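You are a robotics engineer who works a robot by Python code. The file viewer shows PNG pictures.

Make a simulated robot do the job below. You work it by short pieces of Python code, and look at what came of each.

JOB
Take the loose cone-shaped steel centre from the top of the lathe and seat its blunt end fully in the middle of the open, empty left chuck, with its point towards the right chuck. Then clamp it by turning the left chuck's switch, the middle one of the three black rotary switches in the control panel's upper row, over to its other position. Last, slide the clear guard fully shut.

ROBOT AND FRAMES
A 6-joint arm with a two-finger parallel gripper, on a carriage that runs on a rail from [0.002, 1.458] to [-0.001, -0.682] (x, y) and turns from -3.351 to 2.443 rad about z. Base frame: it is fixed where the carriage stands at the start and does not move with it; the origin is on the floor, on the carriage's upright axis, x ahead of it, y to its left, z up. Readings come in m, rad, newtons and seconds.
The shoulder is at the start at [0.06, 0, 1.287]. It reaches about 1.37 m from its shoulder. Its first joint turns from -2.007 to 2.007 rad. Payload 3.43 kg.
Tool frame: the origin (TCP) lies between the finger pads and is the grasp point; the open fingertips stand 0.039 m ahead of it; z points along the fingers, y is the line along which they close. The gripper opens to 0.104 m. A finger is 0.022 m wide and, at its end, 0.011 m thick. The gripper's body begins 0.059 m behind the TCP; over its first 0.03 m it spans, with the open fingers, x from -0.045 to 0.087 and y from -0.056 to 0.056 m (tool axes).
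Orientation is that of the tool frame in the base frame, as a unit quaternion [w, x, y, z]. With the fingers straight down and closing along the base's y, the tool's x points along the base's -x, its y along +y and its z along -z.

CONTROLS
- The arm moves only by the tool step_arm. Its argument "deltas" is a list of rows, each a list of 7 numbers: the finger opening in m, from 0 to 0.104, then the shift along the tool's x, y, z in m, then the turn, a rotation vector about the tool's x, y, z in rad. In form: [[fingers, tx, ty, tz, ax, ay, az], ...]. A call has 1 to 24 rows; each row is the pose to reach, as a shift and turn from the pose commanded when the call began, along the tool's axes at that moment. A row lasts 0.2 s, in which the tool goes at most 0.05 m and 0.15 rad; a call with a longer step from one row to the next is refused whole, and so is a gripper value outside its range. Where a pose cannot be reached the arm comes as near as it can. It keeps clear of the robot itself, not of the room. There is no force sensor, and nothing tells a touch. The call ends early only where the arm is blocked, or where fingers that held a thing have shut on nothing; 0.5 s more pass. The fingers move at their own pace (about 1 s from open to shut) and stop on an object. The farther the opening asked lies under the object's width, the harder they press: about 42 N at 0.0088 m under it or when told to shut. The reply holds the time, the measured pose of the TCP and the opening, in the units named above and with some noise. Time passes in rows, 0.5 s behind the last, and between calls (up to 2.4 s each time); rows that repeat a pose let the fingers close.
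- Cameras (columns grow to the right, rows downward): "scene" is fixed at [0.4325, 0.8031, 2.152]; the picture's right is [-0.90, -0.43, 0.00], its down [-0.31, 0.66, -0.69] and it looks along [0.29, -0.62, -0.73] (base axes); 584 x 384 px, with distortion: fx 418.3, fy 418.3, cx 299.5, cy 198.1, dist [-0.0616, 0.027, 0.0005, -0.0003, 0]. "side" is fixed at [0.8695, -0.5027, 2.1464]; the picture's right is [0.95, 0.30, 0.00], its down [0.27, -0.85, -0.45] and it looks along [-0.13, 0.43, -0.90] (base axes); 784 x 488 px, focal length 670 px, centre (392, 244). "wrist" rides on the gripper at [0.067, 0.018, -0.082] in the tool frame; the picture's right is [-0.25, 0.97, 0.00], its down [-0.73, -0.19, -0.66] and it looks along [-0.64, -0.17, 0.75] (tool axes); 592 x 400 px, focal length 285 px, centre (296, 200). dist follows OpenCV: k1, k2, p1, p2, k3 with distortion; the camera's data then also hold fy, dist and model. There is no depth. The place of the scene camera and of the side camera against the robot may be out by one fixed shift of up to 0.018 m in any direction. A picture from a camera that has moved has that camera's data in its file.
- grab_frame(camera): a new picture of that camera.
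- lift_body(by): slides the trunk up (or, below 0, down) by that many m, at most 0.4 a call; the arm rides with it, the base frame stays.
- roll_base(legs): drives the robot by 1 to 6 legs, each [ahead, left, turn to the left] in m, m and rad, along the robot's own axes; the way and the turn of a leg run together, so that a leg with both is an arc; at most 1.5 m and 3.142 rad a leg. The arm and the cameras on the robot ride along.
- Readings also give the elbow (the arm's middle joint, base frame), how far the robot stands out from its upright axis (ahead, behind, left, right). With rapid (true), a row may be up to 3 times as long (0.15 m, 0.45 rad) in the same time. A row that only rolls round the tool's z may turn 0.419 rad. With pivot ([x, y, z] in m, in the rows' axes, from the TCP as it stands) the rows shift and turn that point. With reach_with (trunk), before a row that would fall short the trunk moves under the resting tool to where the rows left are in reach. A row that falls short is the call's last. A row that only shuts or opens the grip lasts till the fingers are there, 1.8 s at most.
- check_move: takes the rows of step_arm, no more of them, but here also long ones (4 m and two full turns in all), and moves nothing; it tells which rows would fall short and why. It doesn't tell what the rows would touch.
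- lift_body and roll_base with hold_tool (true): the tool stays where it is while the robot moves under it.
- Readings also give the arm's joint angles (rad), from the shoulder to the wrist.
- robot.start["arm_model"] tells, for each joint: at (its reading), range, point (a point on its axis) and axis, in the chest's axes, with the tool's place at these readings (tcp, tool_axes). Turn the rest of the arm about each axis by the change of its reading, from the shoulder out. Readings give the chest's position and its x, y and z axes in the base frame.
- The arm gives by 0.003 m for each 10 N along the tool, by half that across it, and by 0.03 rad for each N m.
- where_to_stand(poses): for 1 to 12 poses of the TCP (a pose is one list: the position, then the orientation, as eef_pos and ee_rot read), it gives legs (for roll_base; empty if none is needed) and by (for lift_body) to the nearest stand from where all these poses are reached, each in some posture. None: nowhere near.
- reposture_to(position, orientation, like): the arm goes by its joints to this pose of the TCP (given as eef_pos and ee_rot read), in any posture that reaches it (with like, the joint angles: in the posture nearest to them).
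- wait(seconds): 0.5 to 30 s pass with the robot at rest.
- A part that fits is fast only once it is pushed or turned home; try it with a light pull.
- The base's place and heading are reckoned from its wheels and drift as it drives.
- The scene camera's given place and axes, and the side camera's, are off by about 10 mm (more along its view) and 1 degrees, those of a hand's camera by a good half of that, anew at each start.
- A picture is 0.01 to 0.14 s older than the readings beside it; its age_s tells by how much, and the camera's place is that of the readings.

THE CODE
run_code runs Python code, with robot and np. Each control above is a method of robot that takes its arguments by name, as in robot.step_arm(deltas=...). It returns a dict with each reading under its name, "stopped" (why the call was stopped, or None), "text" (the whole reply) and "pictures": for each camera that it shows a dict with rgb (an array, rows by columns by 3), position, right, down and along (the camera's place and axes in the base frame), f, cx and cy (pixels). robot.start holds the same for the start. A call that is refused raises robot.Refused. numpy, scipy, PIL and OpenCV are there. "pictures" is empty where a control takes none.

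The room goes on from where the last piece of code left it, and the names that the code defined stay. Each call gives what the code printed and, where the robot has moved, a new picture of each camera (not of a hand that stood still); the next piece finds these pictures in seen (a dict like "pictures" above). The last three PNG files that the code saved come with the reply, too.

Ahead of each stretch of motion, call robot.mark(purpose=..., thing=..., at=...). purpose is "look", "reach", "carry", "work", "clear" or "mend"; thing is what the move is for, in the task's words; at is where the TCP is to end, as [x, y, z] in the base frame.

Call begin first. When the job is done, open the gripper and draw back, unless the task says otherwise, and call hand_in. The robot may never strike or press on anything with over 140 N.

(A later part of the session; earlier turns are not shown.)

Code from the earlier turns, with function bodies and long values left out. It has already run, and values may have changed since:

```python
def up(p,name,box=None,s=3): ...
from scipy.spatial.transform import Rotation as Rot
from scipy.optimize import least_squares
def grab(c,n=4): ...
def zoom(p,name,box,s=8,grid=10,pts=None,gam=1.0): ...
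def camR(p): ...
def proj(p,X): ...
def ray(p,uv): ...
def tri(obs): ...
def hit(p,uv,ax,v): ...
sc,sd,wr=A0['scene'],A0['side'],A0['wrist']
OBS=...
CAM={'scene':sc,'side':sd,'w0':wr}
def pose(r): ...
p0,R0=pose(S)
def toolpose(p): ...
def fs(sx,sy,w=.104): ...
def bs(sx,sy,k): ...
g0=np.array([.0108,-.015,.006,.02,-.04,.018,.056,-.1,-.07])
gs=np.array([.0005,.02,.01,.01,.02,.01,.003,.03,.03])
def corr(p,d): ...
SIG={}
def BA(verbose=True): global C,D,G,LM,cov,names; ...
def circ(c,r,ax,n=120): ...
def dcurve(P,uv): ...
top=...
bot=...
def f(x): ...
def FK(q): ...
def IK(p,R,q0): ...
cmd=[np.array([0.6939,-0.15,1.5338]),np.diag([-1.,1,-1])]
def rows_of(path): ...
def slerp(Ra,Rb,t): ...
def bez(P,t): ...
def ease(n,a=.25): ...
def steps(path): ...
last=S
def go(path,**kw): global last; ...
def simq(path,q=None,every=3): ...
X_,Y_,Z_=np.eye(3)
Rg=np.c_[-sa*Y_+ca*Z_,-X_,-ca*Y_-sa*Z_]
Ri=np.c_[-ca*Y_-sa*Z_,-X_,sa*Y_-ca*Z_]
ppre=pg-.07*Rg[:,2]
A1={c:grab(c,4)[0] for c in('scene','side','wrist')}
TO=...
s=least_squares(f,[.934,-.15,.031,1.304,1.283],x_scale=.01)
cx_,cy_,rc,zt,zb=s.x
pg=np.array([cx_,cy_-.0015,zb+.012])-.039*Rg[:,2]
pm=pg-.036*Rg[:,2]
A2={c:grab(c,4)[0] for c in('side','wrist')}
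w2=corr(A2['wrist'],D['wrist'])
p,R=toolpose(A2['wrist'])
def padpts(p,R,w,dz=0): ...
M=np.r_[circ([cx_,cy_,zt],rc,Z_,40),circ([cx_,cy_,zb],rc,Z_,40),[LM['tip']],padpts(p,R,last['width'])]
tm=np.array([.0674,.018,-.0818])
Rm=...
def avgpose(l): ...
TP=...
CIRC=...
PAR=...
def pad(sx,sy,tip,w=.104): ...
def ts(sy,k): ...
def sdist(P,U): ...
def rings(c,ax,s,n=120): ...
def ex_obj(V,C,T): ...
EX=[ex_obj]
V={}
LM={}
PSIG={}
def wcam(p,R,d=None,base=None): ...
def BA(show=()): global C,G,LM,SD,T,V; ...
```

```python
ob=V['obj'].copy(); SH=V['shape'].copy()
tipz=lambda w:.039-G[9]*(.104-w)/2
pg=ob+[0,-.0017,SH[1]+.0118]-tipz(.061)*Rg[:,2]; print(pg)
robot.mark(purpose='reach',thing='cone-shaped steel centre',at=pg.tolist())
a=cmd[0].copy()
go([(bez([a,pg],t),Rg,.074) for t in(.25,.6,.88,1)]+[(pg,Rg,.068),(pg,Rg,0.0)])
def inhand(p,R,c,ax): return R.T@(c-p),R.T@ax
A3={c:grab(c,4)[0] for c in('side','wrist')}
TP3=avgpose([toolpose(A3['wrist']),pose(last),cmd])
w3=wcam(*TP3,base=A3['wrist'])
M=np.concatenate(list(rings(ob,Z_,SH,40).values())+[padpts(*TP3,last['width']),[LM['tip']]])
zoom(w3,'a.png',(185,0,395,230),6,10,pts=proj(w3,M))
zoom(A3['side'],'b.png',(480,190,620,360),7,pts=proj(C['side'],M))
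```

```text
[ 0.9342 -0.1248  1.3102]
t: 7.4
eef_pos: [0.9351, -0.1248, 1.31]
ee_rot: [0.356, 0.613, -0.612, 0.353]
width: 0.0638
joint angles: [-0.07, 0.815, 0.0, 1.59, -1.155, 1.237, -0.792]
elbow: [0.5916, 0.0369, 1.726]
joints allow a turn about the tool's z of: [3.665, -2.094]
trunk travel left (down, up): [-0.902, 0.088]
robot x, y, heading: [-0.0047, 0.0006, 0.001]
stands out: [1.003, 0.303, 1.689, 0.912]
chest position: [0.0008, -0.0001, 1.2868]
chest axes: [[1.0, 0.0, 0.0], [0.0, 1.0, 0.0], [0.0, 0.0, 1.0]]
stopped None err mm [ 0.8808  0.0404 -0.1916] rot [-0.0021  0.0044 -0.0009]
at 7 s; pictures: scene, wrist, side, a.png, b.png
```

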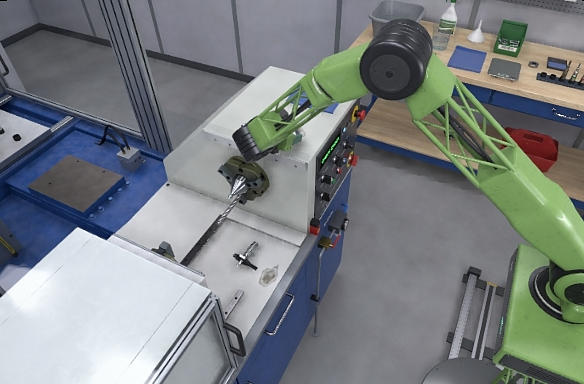

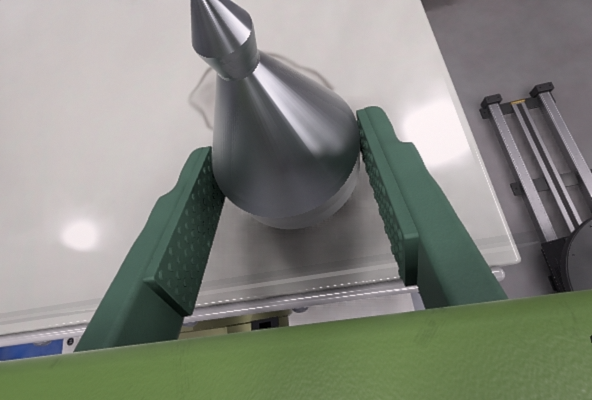

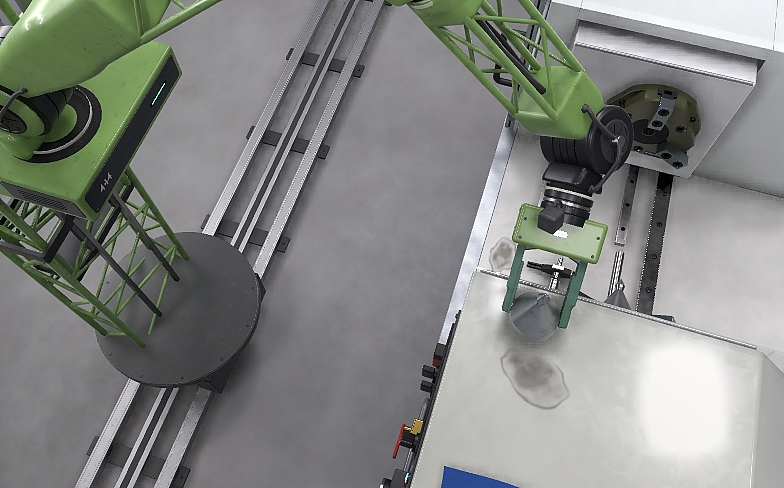

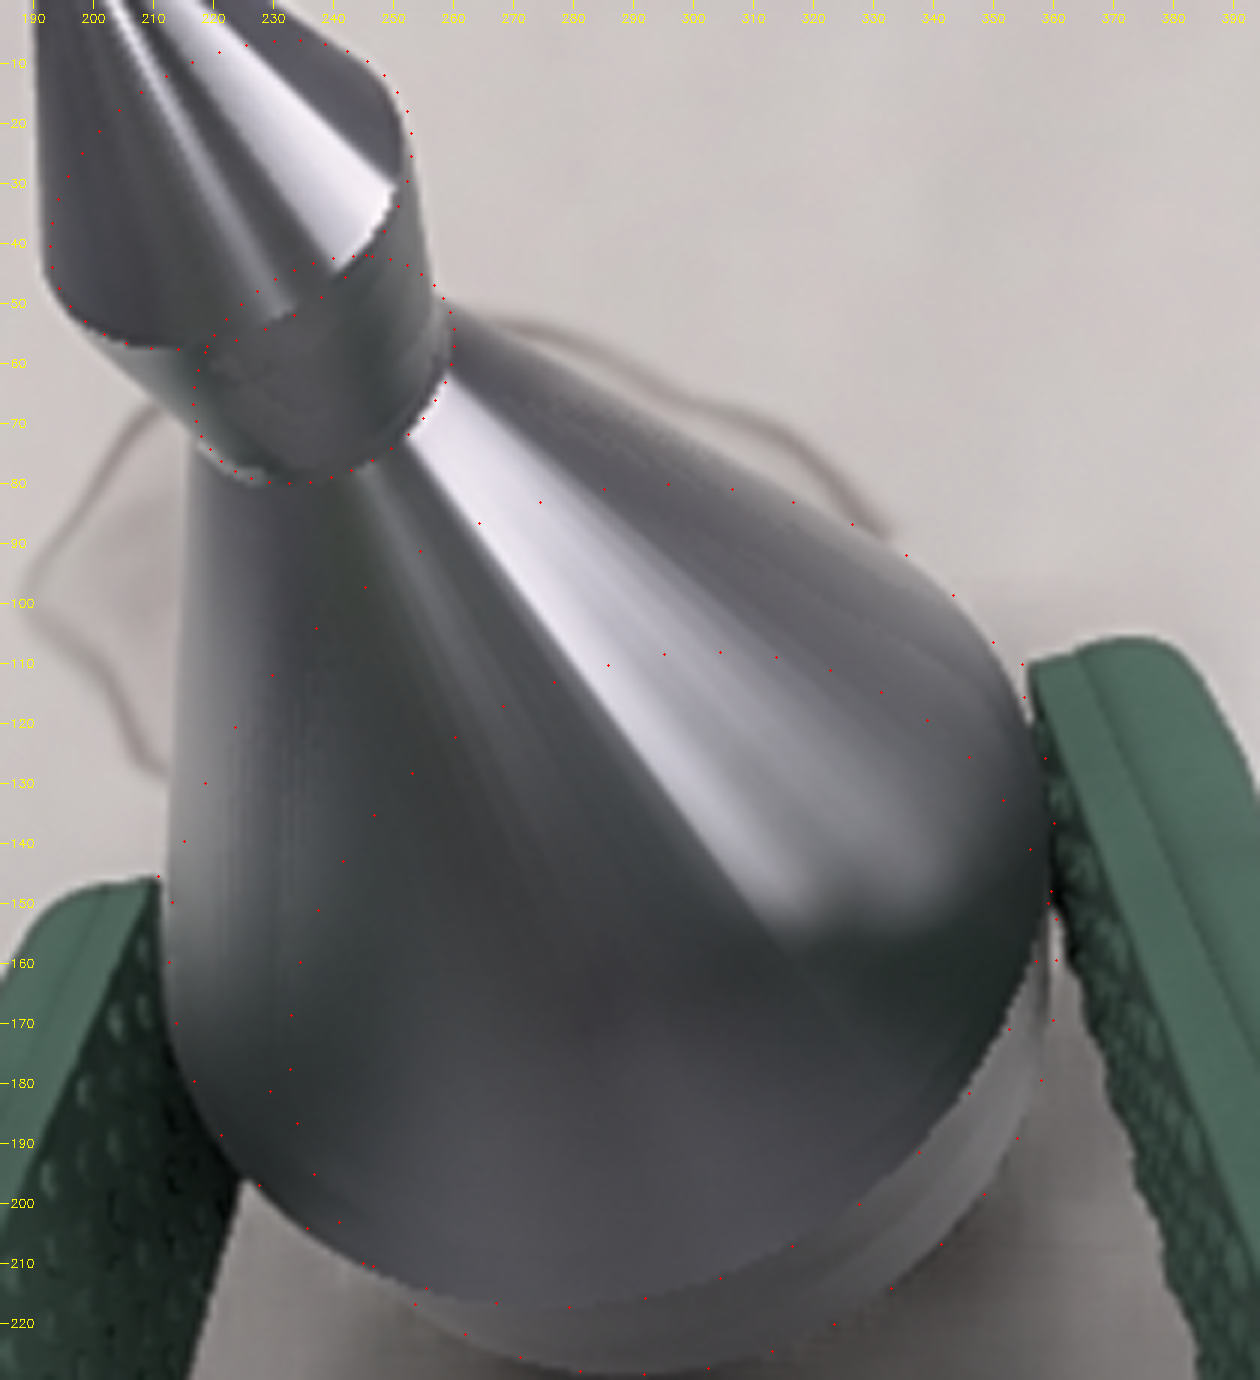

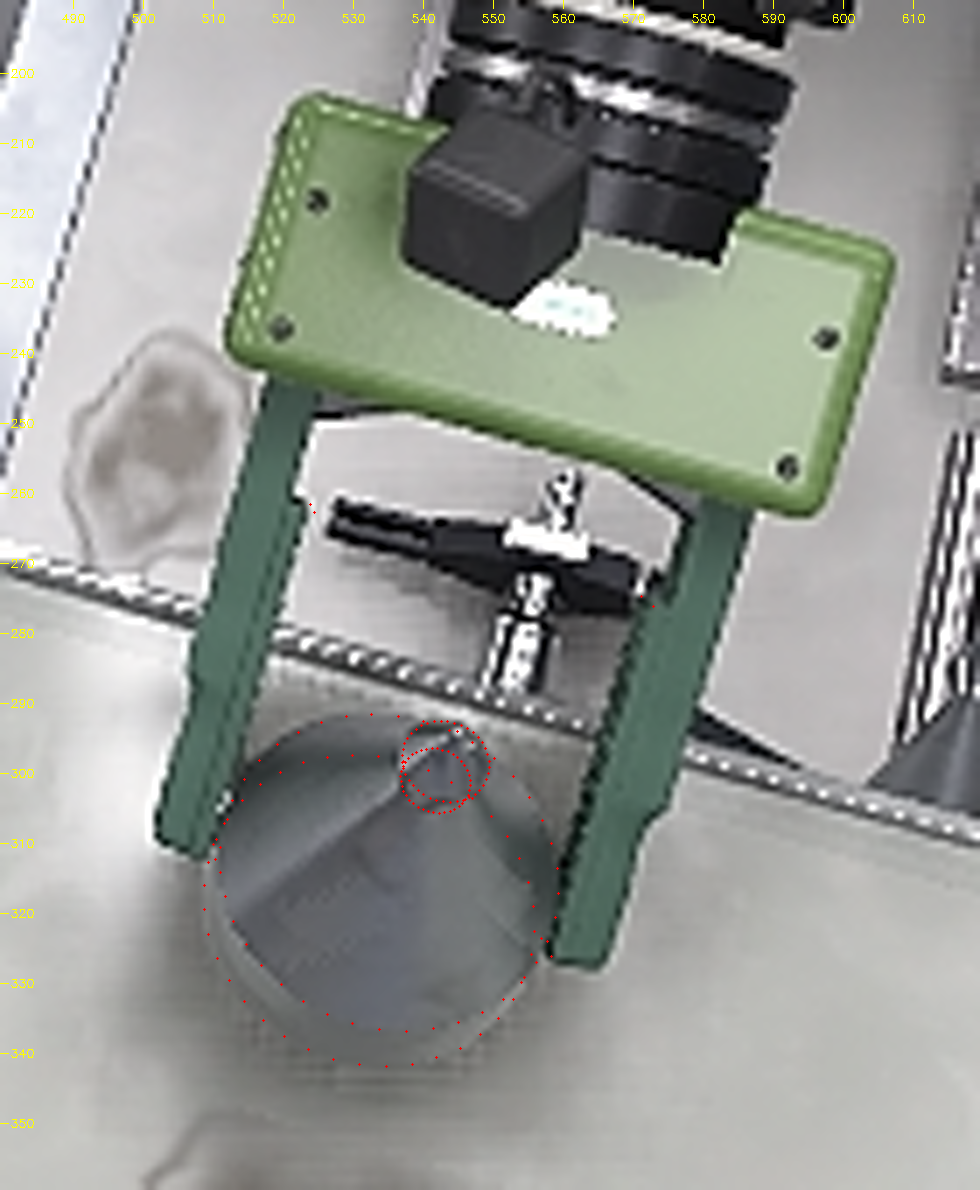

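```python
ch,ah=inhand(pg,Rg,ob,Z_); print(ch,ah)
CH=(LM['jNi']+LM['jFi']+LM['jTi'])/3; print(CH)
BP=[ob,ob+[0,0,.13],[1.05,.10,1.40],[CH[0],.17,CH[2]+.002],[CH[0],.262,CH[2]+.002]]
def carry(t):
    s=np.clip((t-.08)/.87,0,1); R=slerp(Rg,Ri,s); return (bez(BP,t)-R@ch,R,0.0)
pathA=[carry(.5*t) for t in ease(14,.3)]
print(steps(pathA))
for p,R,w in pathA: print(np.round(p+R@(ch-.046*ah),3),end=' ')
robot.mark(purpose='carry',thing='cone-shaped steel centre',at=(np.array([CH[0],.3287,CH[2]])-Ri@ch).tolist())
go(pathA)
A4={c:grab(c,4)[0] for c in('scene','side','wrist')}
TP4=avgpose([toolpose(A4['wrist']),pose(last)])
def model(p,R,n=40):
    c=p+R@ch;a=R@ah;return np.concatenate(list(rings(c,a,SH,n).values())+[[c+.0687*a],circ(c-.045*a,.009,a,16)])
w4=wcam(*TP4,base=A4['wrist']);M=model(*TP4)
zoom(w4,'a.png',(185,0,395,230),6,10,pts=proj(w4,M))
def around(c,p,M,name,s,m=15,**k):
    u=proj(c,M);b=(max(0,int(u[:,0].min())-m),max(0,int(u[:,1].min())-m),int(u[:,0].max())+m,int(u[:,1].max())+m);zoom(p,name,b,s,pts=u,**k)
around(C['side'],A4['side'],M,'b.png',10);around(C['scene'],A4['scene'],M,'c.png',16)
```

```text
[0.0068 0.     0.0253] [ 0.866  0.    -0.5  ]
[1.0765 0.3265 1.1062]
(np.float64(0.0299025706939049), 0.09211801118900409)
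[ 0.934 -0.15   1.261] [ 0.935 -0.149  1.269] [ 0.936 -0.146  1.283] [ 0.94  -0.136  1.298] [ 0.947 -0.117  1.312] [ 0.956 -0.094  1.321] [ 0.966 -0.067  1.325] [ 0.977 -0.038  1.324] [ 0.989 -0.008  1.318] [1.    0.023 1.308] [1.01  0.049 1.296] [1.017 0.067 1.286] [1.021 0.078 1.28 ] [1.022 0.081 1.278] t: 10.7
eef_pos: [1.0224, 0.0625, 1.3337]
ee_rot: [0.101, 0.7, -0.699, 0.102]
width: 0.0638
joint angles: [-0.129, 0.834, 0.0, 1.229, -0.316, 1.134, -1.3]
elbow: [0.5966, 0.0688, 1.718]
joints allow a turn about the tool's z of: [4.189, -1.571]
trunk travel left (down, up): [-0.902, 0.088]
robot x, y, heading: [-0.0047, 0.0006, 0.001]
stands out: [1.085, 0.303, 1.689, 0.912]
chest position: [0.0012, -0.0002, 1.2868]
chest axes: [[1.0, -0.0001, -0.0004], [0.0001, 1.0, 0.0], [0.0004, 0.0, 1.0]]
stopped None err mm [ 0.2986 -0.7084  0.2187] rot [ 0.0007 -0.0012  0.0016]
at 11 s; pictures: scene, wrist, side, a.png, b.png, c.png
```

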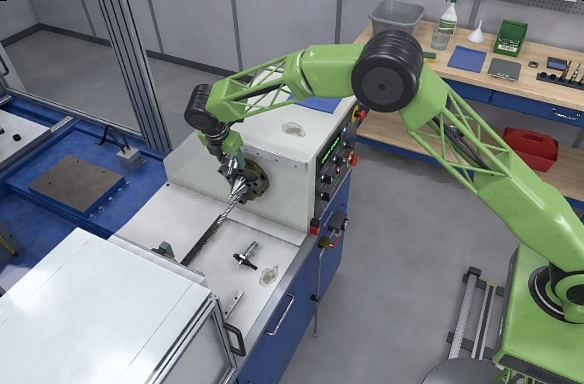

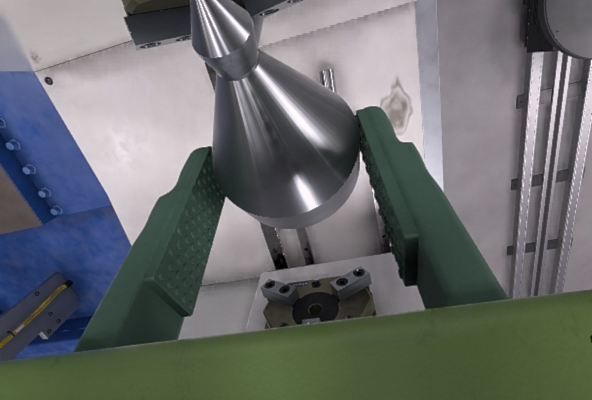

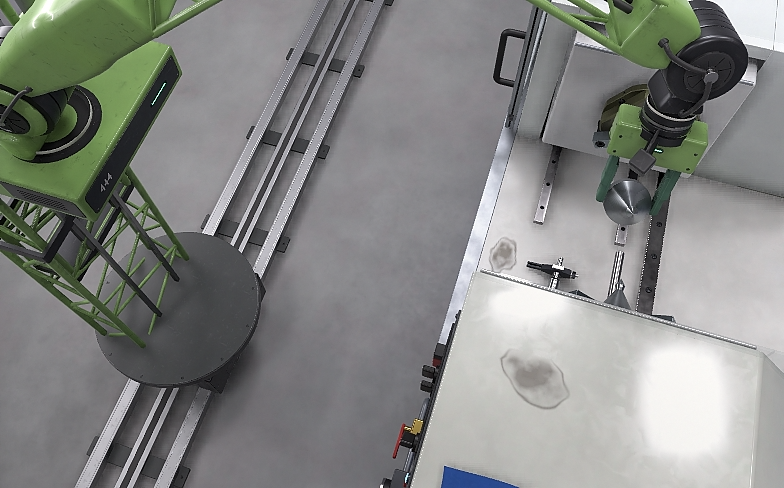

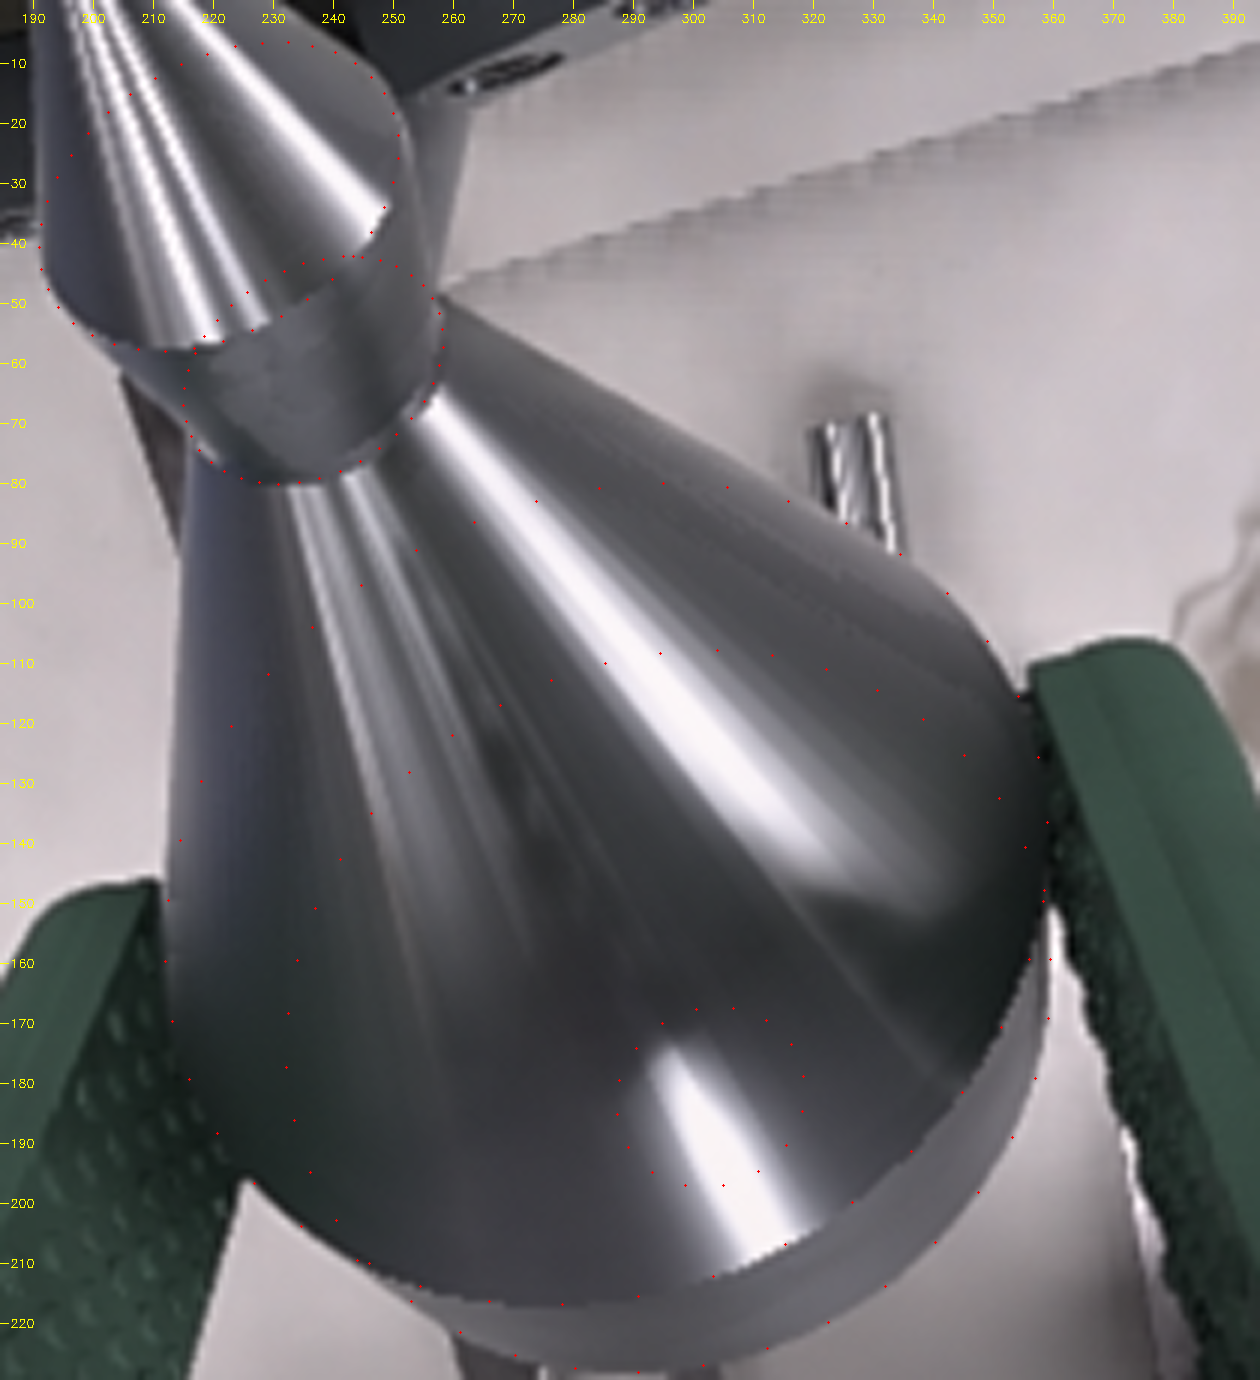

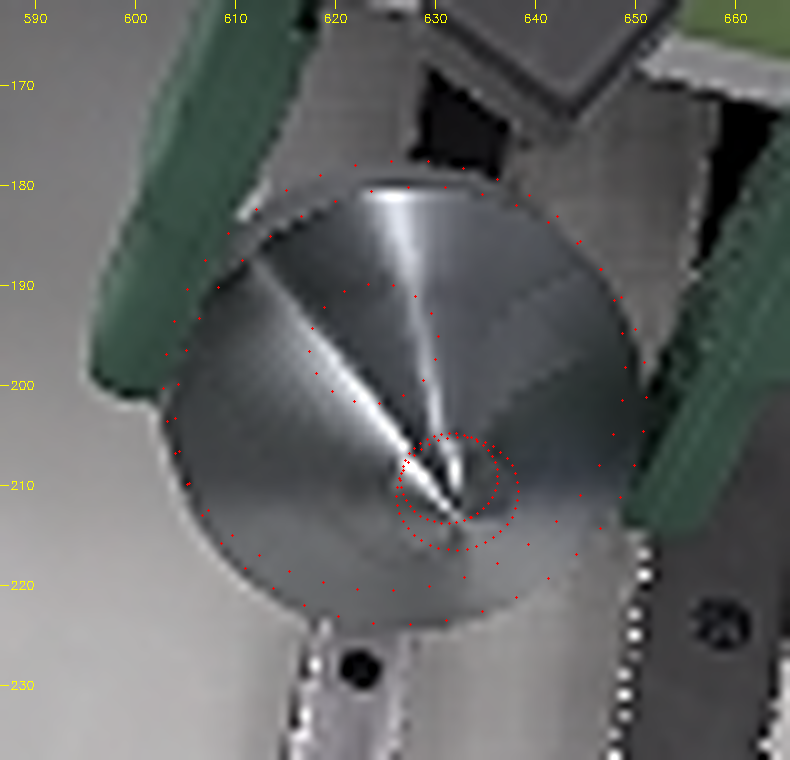

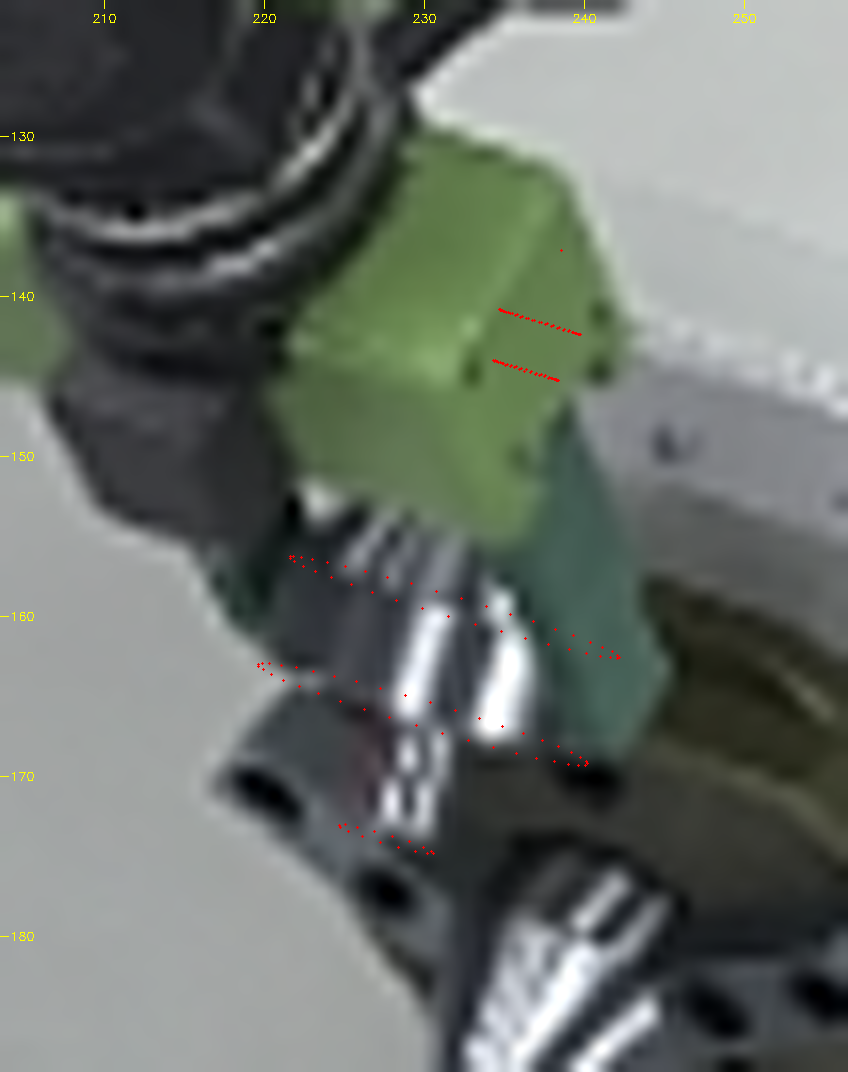

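```python
ks=['bore','jNo','jNi','jFi','jFo','jTi']
zoom(w4,'a.png',(250,220,400,340),10,gam=.6)
print({k:np.round(proj(w4,LM[k])[0],1).tolist() for k in ks+['g2','g3','h2','h3','trc']})
jTo=LM['jTi']+(LM['jTi']-CH)*.58
for t in(.6,.65,.7,.75,.8,.85,.9,1):
    p,R,_=carry(t);print(t,np.round(p+R@ch,3),np.round(proj(wcam(p,R),[LM[k] for k in ks]+[jTo])).tolist())
for y in(.28,.295,.3287): print(y,np.round(proj(wcam(np.array([CH[0],y,CH[2]])-Ri@ch,Ri),[LM[k] for k in ks]+[jTo])).tolist())
zoom(A4['side'],'b.png',(590,90,730,230),8)
```

```text
{'bore': [314.5, 308.2], 'jNo': [358.5, 271.7], 'jNi': [341.7, 281.0], 'jFi': [284.0, 288.2], 'jFo': [269.2, 283.6], 'jTi': [309.9, 327.6], 'g2': [299.1, 225.4], 'g3': [305.5, 248.3], 'h2': [380.2, 210.7], 'h3': [383.5, 235.3], 'trc': [415.9, -2.3]}
0.6 [1.042 0.1   1.264] [[315.0, 265.0], [363.0, 224.0], [345.0, 235.0], [280.0, 245.0], [264.0, 240.0], [312.0, 288.0], [312.0, 312.0]]
0.65 [1.05  0.124 1.238] [[316.0, 249.0], [367.0, 204.0], [348.0, 216.0], [278.0, 227.0], [259.0, 222.0], [313.0, 274.0], [314.0, 301.0]]
0.7 [1.058 0.147 1.212] [[316.0, 236.0], [372.0, 186.0], [351.0, 200.0], [275.0, 213.0], [254.0, 207.0], [315.0, 266.0], [317.0, 296.0]]
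0.75 [1.064 0.168 1.186] [[317.0, 226.0], [378.0, 170.0], [355.0, 186.0], [271.0, 201.0], [248.0, 195.0], [317.0, 262.0], [320.0, 297.0]]
0.8 [1.069 0.188 1.162] [[318.0, 219.0], [385.0, 157.0], [360.0, 176.0], [266.0, 193.0], [241.0, 186.0], [319.0, 263.0], [323.0, 302.0]]
0.85 [1.072 0.207 1.141] [[318.0, 214.0], [393.0, 145.0], [364.0, 167.0], [261.0, 186.0], [233.0, 178.0], [321.0, 267.0], [326.0, 311.0]]
0.9 [1.075 0.226 1.124] [[318.0, 209.0], [400.0, 133.0], [369.0, 158.0], [255.0, 179.0], [224.0, 170.0], [323.0, 271.0], [329.0, 321.0]]
1 [1.077 0.262 1.108] [[313.0, 200.0], [414.0, 107.0], [375.0, 138.0], [238.0, 166.0], [201.0, 154.0], [320.0, 278.0], [328.0, 339.0]]
0.28 [[309.0, 195.0], [420.0, 91.0], [377.0, 125.0], [226.0, 157.0], [186.0, 145.0], [316.0, 281.0], [324.0, 349.0]]
0.295 [[305.0, 187.0], [425.0, 72.0], [379.0, 110.0], [215.0, 145.0], [172.0, 133.0], [311.0, 280.0], [320.0, 356.0]]
0.3287 [[292.0, 163.0], [441.0, 14.0], [383.0, 61.0], [180.0, 111.0], [130.0, 98.0], [294.0, 276.0], [305.0, 379.0]]
at 11 s; pictures: a.png, b.png
```

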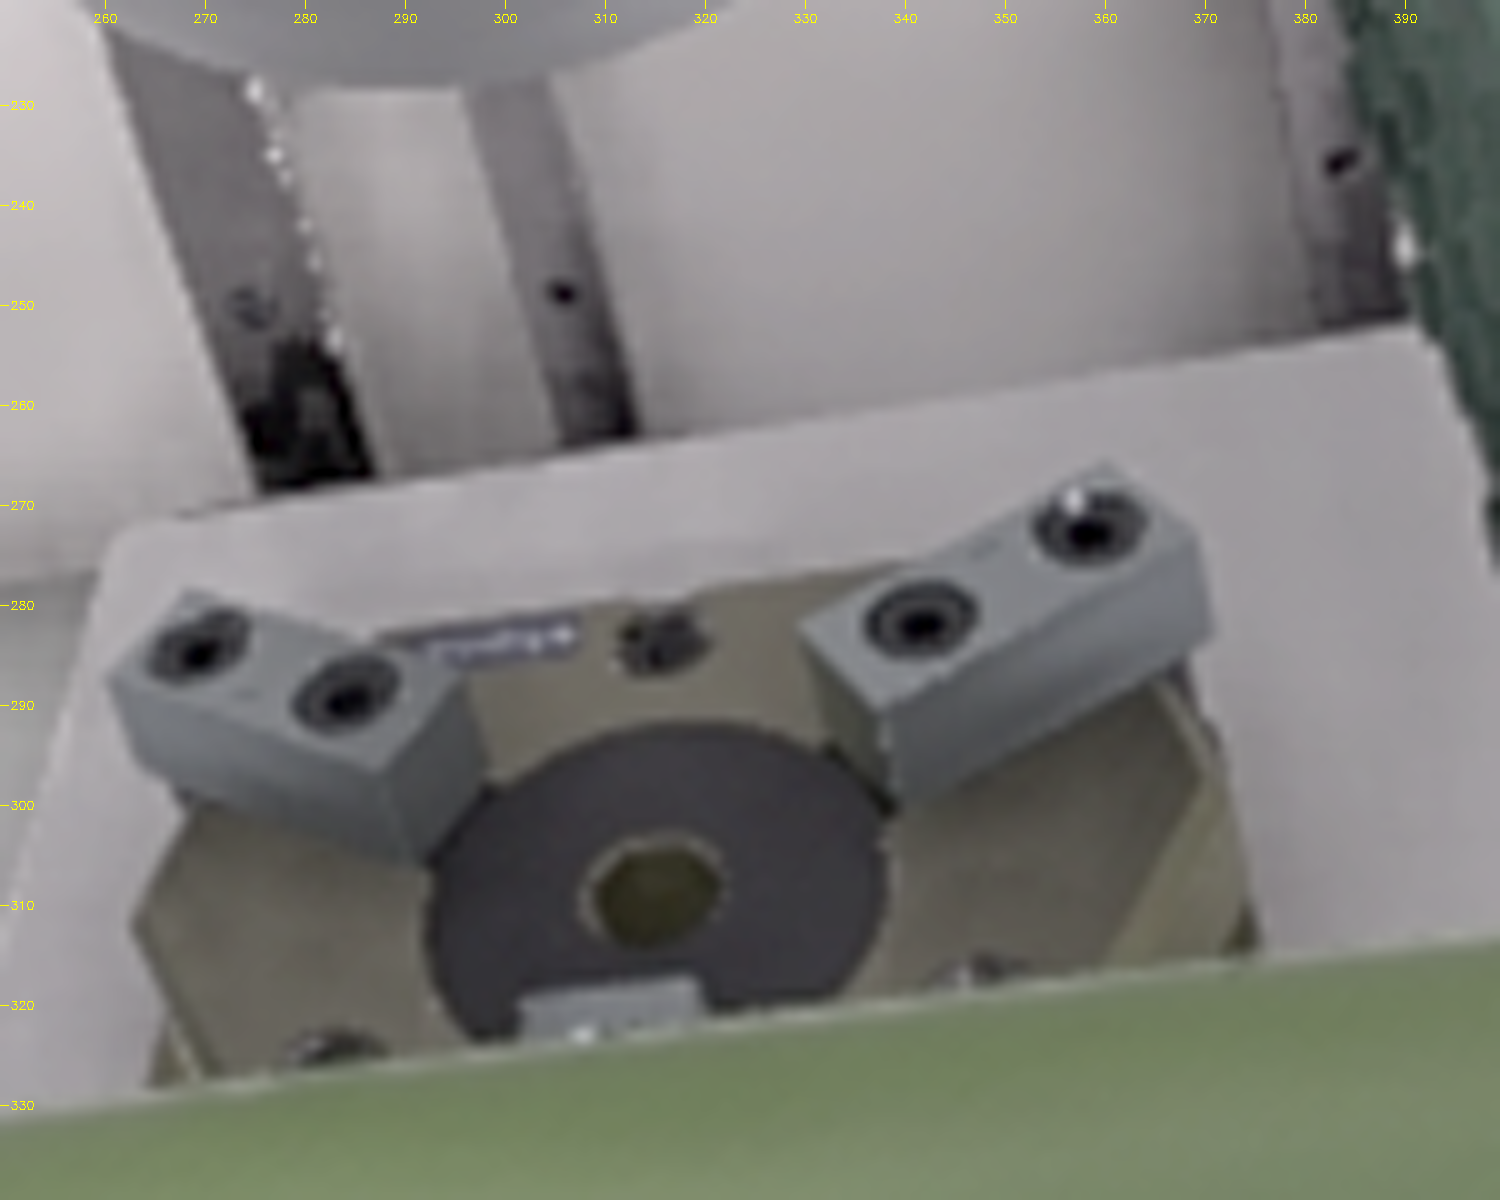

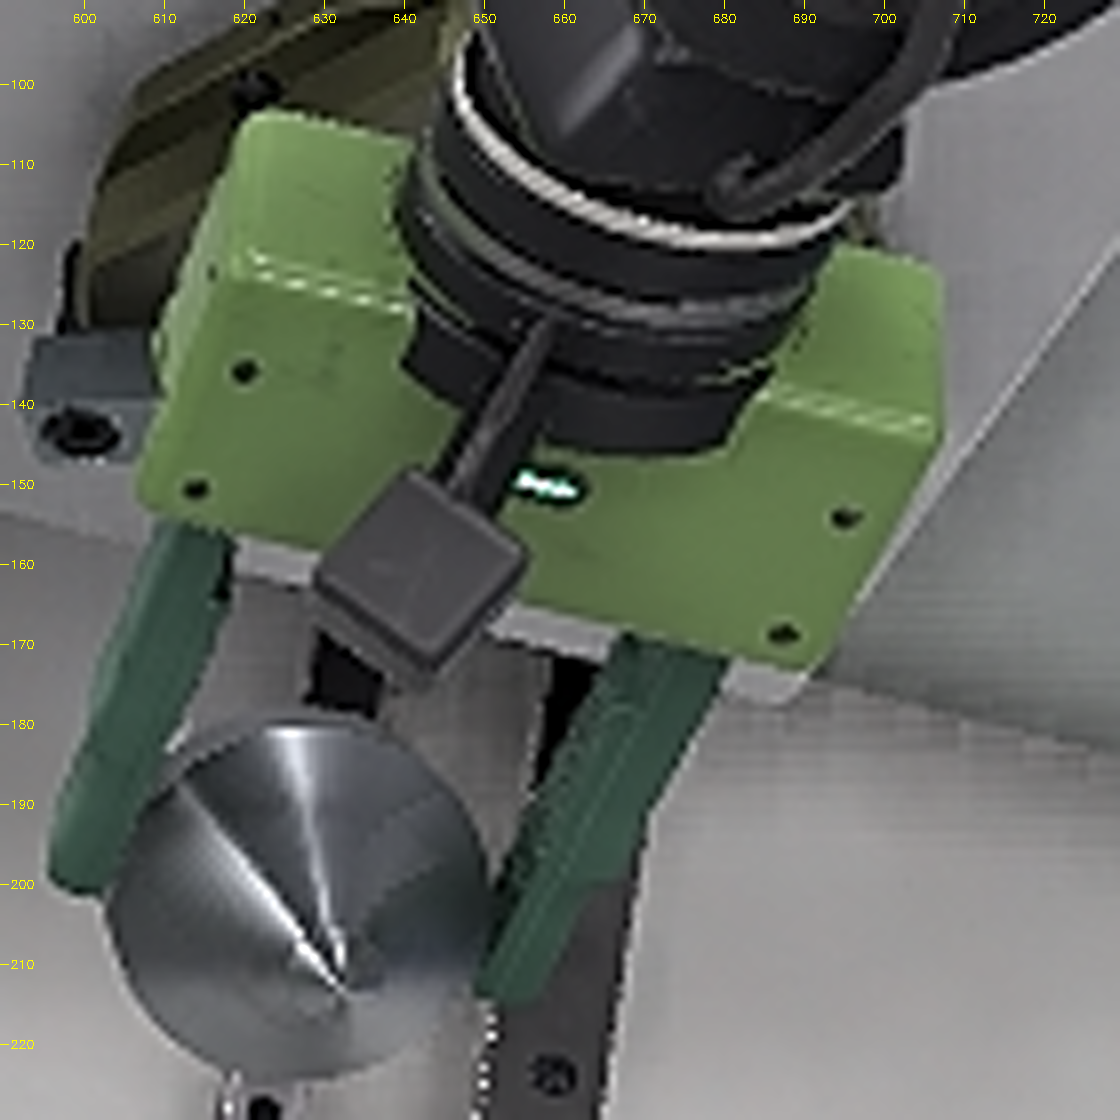

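```python
CAM['w3']=A3['wrist'];TP['w3']=TP3;CAM['w4']=A4['wrist'];TP['w4']=avgpose([toolpose(A4['wrist']),pose(last),cmd])
print(toolpose(A4['wrist'])[0]-cmd[0])
for k,l in{'w3':[(525,218.2),(519.7,236.5),(597.7,238),(592.1,256.4)],'w4':[(620,135.9),(613.8,150.6),(695,154.1),(687.4,168.8)]}.items():
    for a,uv in zip([(1,0),(1,1),(-1,0),(-1,1)],l): TO.append(('side',k,ts(*a),uv,.4))
for a,uv in[((-1,1,0),(233,144.7)),((-1,1,1),(236,150.2))]: TO.append(('scene','w4',bs(*a),uv,.6))
OBS['g3']['w4']=(305.7,248.7);OBS['h3']['w4']=(383.5,235.6)
# chuck: x,y(jaw front),z,yaw,roll, r inner screw, r outer screw, r jaw inner, half width, r jaw outer, jaw height, bore r, disc r
PAR['chk']=(np.array([1.0765,.3265,1.106,0,.024,.054,.085,.038,.011,.099,.023,.011,.036]),[.05]*3+[.03,.05]+[.01]*8)
def chkpt(k,name):
    Rz=Rot.from_rotvec([0,0,k[3]]).as_matrix()
    if name=='bore': return k[:3]+Rz@[0,k[10],0]
    th=np.radians({'T':90,'N':210,'F':330}[name[0]])-k[4];er=np.array([np.cos(th),0,np.sin(th)]);et=np.array([-np.sin(th),0,np.cos(th)])
    s=name[1:]
    if s in('i','o'): v=er*k[5+(s=='o')]
    else: v=er*(k[7] if s[0]=='c' else k[9])+et*k[8]*(1 if s[1]=='+' else -1)+(Y_*k[10] if s[-1]=='b' else 0)
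    return k[:3]+Rz@v
CO={'Nc-':{'side':(623.2,138.3),'w0':(566.5,135.5),'w4':(337.6,290.5)},'Nc+':{'side':(626.3,146),'w0':(557.5,135.8),'w4':(329.4,281.8)},
'Fc+':{'side':(665.3,148.8),'w0':(553.5,167),'w4':(287.5,296.3)},'Fc-':{'side':(655.5,153.3),'w0':(549.3,156),'w4':(296,286.3)},
'Tc+':{'side':(647,127),'w0':(578.3,159),'w4':(319,317)},'Tc-':{'side':(659.7,130),'w0':(573.5,167.5),'w4':(301.3,319.2)},'To':{'side':(663.2,112.0)}}
for k,uv in dict(bore=(314.6,308.6),jNo=(358.5,272.2),jNi=(341.6,281.5),jFi=(284.1,288.8),jFo=(269.3,284.1)).items(): OBS[k]['w4']=uv
for k in ks: CO[k if k=='bore' else k[1:]]=OBS.pop(k)
DISC={'w4':[(292,312),(294.5,303),(303,295.2),(318,291.5),(330,294),(338.2,307),(335,317)],'side':[(627.3,131),(632,123),(644,118.5),(668.5,133),(664,140.5),(652,143.4),(637,141)],'w0':[(561,149),(564,139.5),(574,134),(584,138),(589.7,151),(566,163)]}
def ex_chk(V,C,T):
    k=V['chk'];r=[(proj(C[c],chkpt(k,n))[0]-uv)/(.8 if len(n)>2 and n!='bore' else .4) for n,o in CO.items() for c,uv in o.items()]
    d=circ(chkpt(k,'bore'),k[12],[-np.sin(k[3]),np.cos(k[3]),0])
    return np.concatenate(r+[sdist(proj(C[c],d),np.array(l))/.6 for c,l in DISC.items()])
EX=[ex_obj,ex_chk];BA(('rtip','h1','h2','h3','g2','g3','rv1','rv5'))
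print(np.round(ex_chk(V,C,T),1))
```

```text
[-0.0002 -0.0004  0.0001]
cost 45.389631352505674 361
scene [ 0.005   0.014   0.0179  0.0028 -0.0127 -0.0069] +- 
side [-0.0123 -0.0014  0.013  -0.0013 -0.0102  0.0006] +- 
wrist [ 0.0036  0.0005  0.0036 -0.0017  0.0004  0.0015] +- [0.0002 0.0003 0.0004 0.0014 0.0013 0.0015]
g [ 0.0103 -0.0291  0.0059  0.0144 -0.048   0.0149  0.0564 -0.1037 -0.0792
  0.363   0.0241  0.0469 -0.0922 -0.0678] +- 
obj [ 0.9345 -0.1502  1.3033] +- [0.0003 0.0004 0.0005]
shape [ 0.0315 -0.0207  0.0077  0.055   0.0062  0.0457] +- [0.0001 0.0003 0.0002 0.0003 0.0003 0.0004]
chk [ 1.0768  0.3274  1.1057 -0.0044  0.0193  0.0536  0.0856  0.0378  0.0118
  0.099   0.022   0.011   0.0361] +- [0.0008 0.0012 0.0015 0.0046 0.0039 0.0003 0.0004 0.0004 0.0004 0.01
 0.0004 0.01   0.0003]
Tw0 [ 0.0001  0.0001 -0.     -0.0002  0.0005  0.0003] +- 
Tw1 [-0.0002  0.0001  0.0004  0.0003  0.0006 -0.0002] +- 
Tw2 [ 0.0004  0.0001 -0.0002  0.0004 -0.0004  0.0002] +- 
Tw3 [-0.0002 -0.     -0.0001 -0.     -0.     -0.    ] +- 
Tw4 [-0.0001 -0.0002 -0.0001  0.     -0.0004 -0.0002] +- 
rtip [1.0756 0.036  1.1076] [0.001  0.001  0.0018] {'scene': (-0.3, -0.1), 'w0': (0.4, 0.1), 'side': (-0.3, 0.3)}
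h1 [0.9353 0.2569 0.9026] [0.0011 0.0014 0.0025] {'scene': (0.0, 0.0), 'side': (0.1, -0.1), 'w0': (-0.1, -0.0)}
h2 [0.9355 0.3171 0.9022] [0.0012 0.0015 0.0025] {'scene': (-0.0, 0.0), 'side': (-0.0, -0.1), 'w0': (-0.1, 0.0)}
h3 [0.9359 0.3778 0.9008] [0.0011 0.0022 0.0034] {'side': (0.1, 0.1), 'w0': (0.0, -0.0), 'w4': (0.1, 0.0)}
g2 [1.1058 0.3173 0.9013] [0.0019 0.0028 0.0044] {'side': (0.0, -0.1), 'w0': (-0.1, -0.0)}
g3 [1.1059 0.3777 0.901 ] [0.0017 0.0028 0.0043] {'side': (-0.0, -0.0), 'w0': (0.0, 0.0), 'w4': (-0.0, -0.0)}
rv1 [ 0.88   -0.0846  1.234 ] [0.0006 0.001  0.0026] {'scene': (0.2, -0.1), 'w1': (-0.0, 0.0)}
rv5 [ 1.1902 -0.0858  1.232 ] [0.0032 0.0011 0.0025] {'scene': (0.0, 0.1), 'w1': (-0.0, -0.0)}
[ 0.6 -0.4  0.  -0.4 -0.6 -0.1  0.2 -0.1 -0.1 -0.8 -0.4  0.2 -0.1  0.
 -0.2 -1.6 -0.4  0.3 -0.8  0.  -0.5  0.1 -0.2 -0.1 -0.3 -0.2  0.1  0.1
 -0.1  0.3  0.3  0.3  0.2  1.4  0.9 -0.2  0.2  0.5 -0.4  0.4  0.   0.5
  0.2 -0.  -0.  -0.1  0.3  0.2  0.2  0.   0.3 -0.2  0.   0.   0.1 -0.2
  0.4 -0.1  0.4  0.6 -0.5 -0.1  0.2 -0.2  0.1 -0.2 -0.3 -0.3 -0.3  0.4
 -0.1 -0.1 -0.5  0.8  0.9 -0.3 -0.2 -0.2  0.3  0.3 -0.6  0.4  0.1  1.3
 -0.1 -0.2 -0.3 -0.5 -0.7  0.  -0.2 -0.1]
at 11 s; pictures: none, as the robot has not moved
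```

```python
K=V['chk']
Rins=Rot.from_rotvec([0,0,-.003]).as_matrix()@Rot.from_rotvec([0,.019,0]).as_matrix()@Ri
c0=cmd[0]+cmd[1]@ch;Ra=cmd[1].copy();c1=np.array([K[0],.295,K[2]])
BP2=[c0,c0+[.035,.075,-.075],[K[0],.19,K[2]],c1]
def carry2(t):
    R=slerp(Ra,Rins,min(1,t/.85));return (bez(BP2,t)-R@ch,R,0.0)
pathB=[carry2(t) for t in ease(15,.33)];print(steps(pathB))
for p,R,w in pathB: print(np.round(p+R@(ch-.046*ah),3),end=' ')
robot.mark(purpose='carry',thing='cone-shaped steel centre',at=(np.array([K[0],.3287,K[2]])-Rins@ch).tolist())
go(pathB)
A5={c:grab(c,4)[0] for c in('scene','side','wrist')}
print(toolpose(A5['wrist'])[0]-cmd[0])
CAM['w5']=A5['wrist'];TP['w5']=avgpose([toolpose(A5['wrist']),pose(last),cmd])
w5=wcam(*TP['w5'],base=A5['wrist']);M=model(*TP['w5'])
CN=[a+b for a in'TNF' for b in('i','o','c+','c-','e+','e-')]
KP=np.array([chkpt(K,n) for n in CN])
zoom(w5,'a.png',(120,0,480,340),5,20,pts=proj(w5,np.r_[M,KP]),gam=.7)
around(C['side'],A5['side'],np.r_[M,KP],'b.png',8,gam=.7)
```

```text
(np.float64(0.03393930068366939), 0.09513893519340619)
[1.023 0.084 1.276] [1.026 0.091 1.27 ] [1.031 0.104 1.259] [1.038 0.121 1.243] [1.045 0.144 1.222] [1.053 0.168 1.199] [1.06  0.192 1.176] [1.065 0.217 1.155] [1.07  0.242 1.137] [1.073 0.268 1.123] [1.075 0.293 1.115] [1.076 0.313 1.109] [1.077 0.329 1.106] [1.077 0.338 1.106] [1.077 0.341 1.106] t: 14.1
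eef_pos: [1.078, 0.2895, 1.1298]
ee_rot: [0.174, -0.679, 0.689, 0.186]
width: 0.0638
joint angles: [-0.176, 1.108, 0.0, 1.098, 0.639, 0.958, -1.765]
elbow: [0.6876, 0.1135, 1.5534]
joints allow a turn about the tool's z of: [4.712, -1.222]
trunk travel left (down, up): [-0.902, 0.088]
robot x, y, heading: [-0.0047, 0.0006, 0.001]
stands out: [1.146, 0.302, 1.689, 0.912]
chest position: [-0.0001, 0.0018, 1.2865]
chest axes: [[1.0, 0.0, -0.0005], [0.0, 1.0, -0.0001], [0.0005, 0.0001, 1.0]]
stopped None err mm [ 0.7371  1.2471 -1.2903] rot [-0.009   0.0011 -0.0062]
[-0.0012 -0.0007  0.0011]
at 14 s; pictures: scene, wrist, side, a.png, b.png
```

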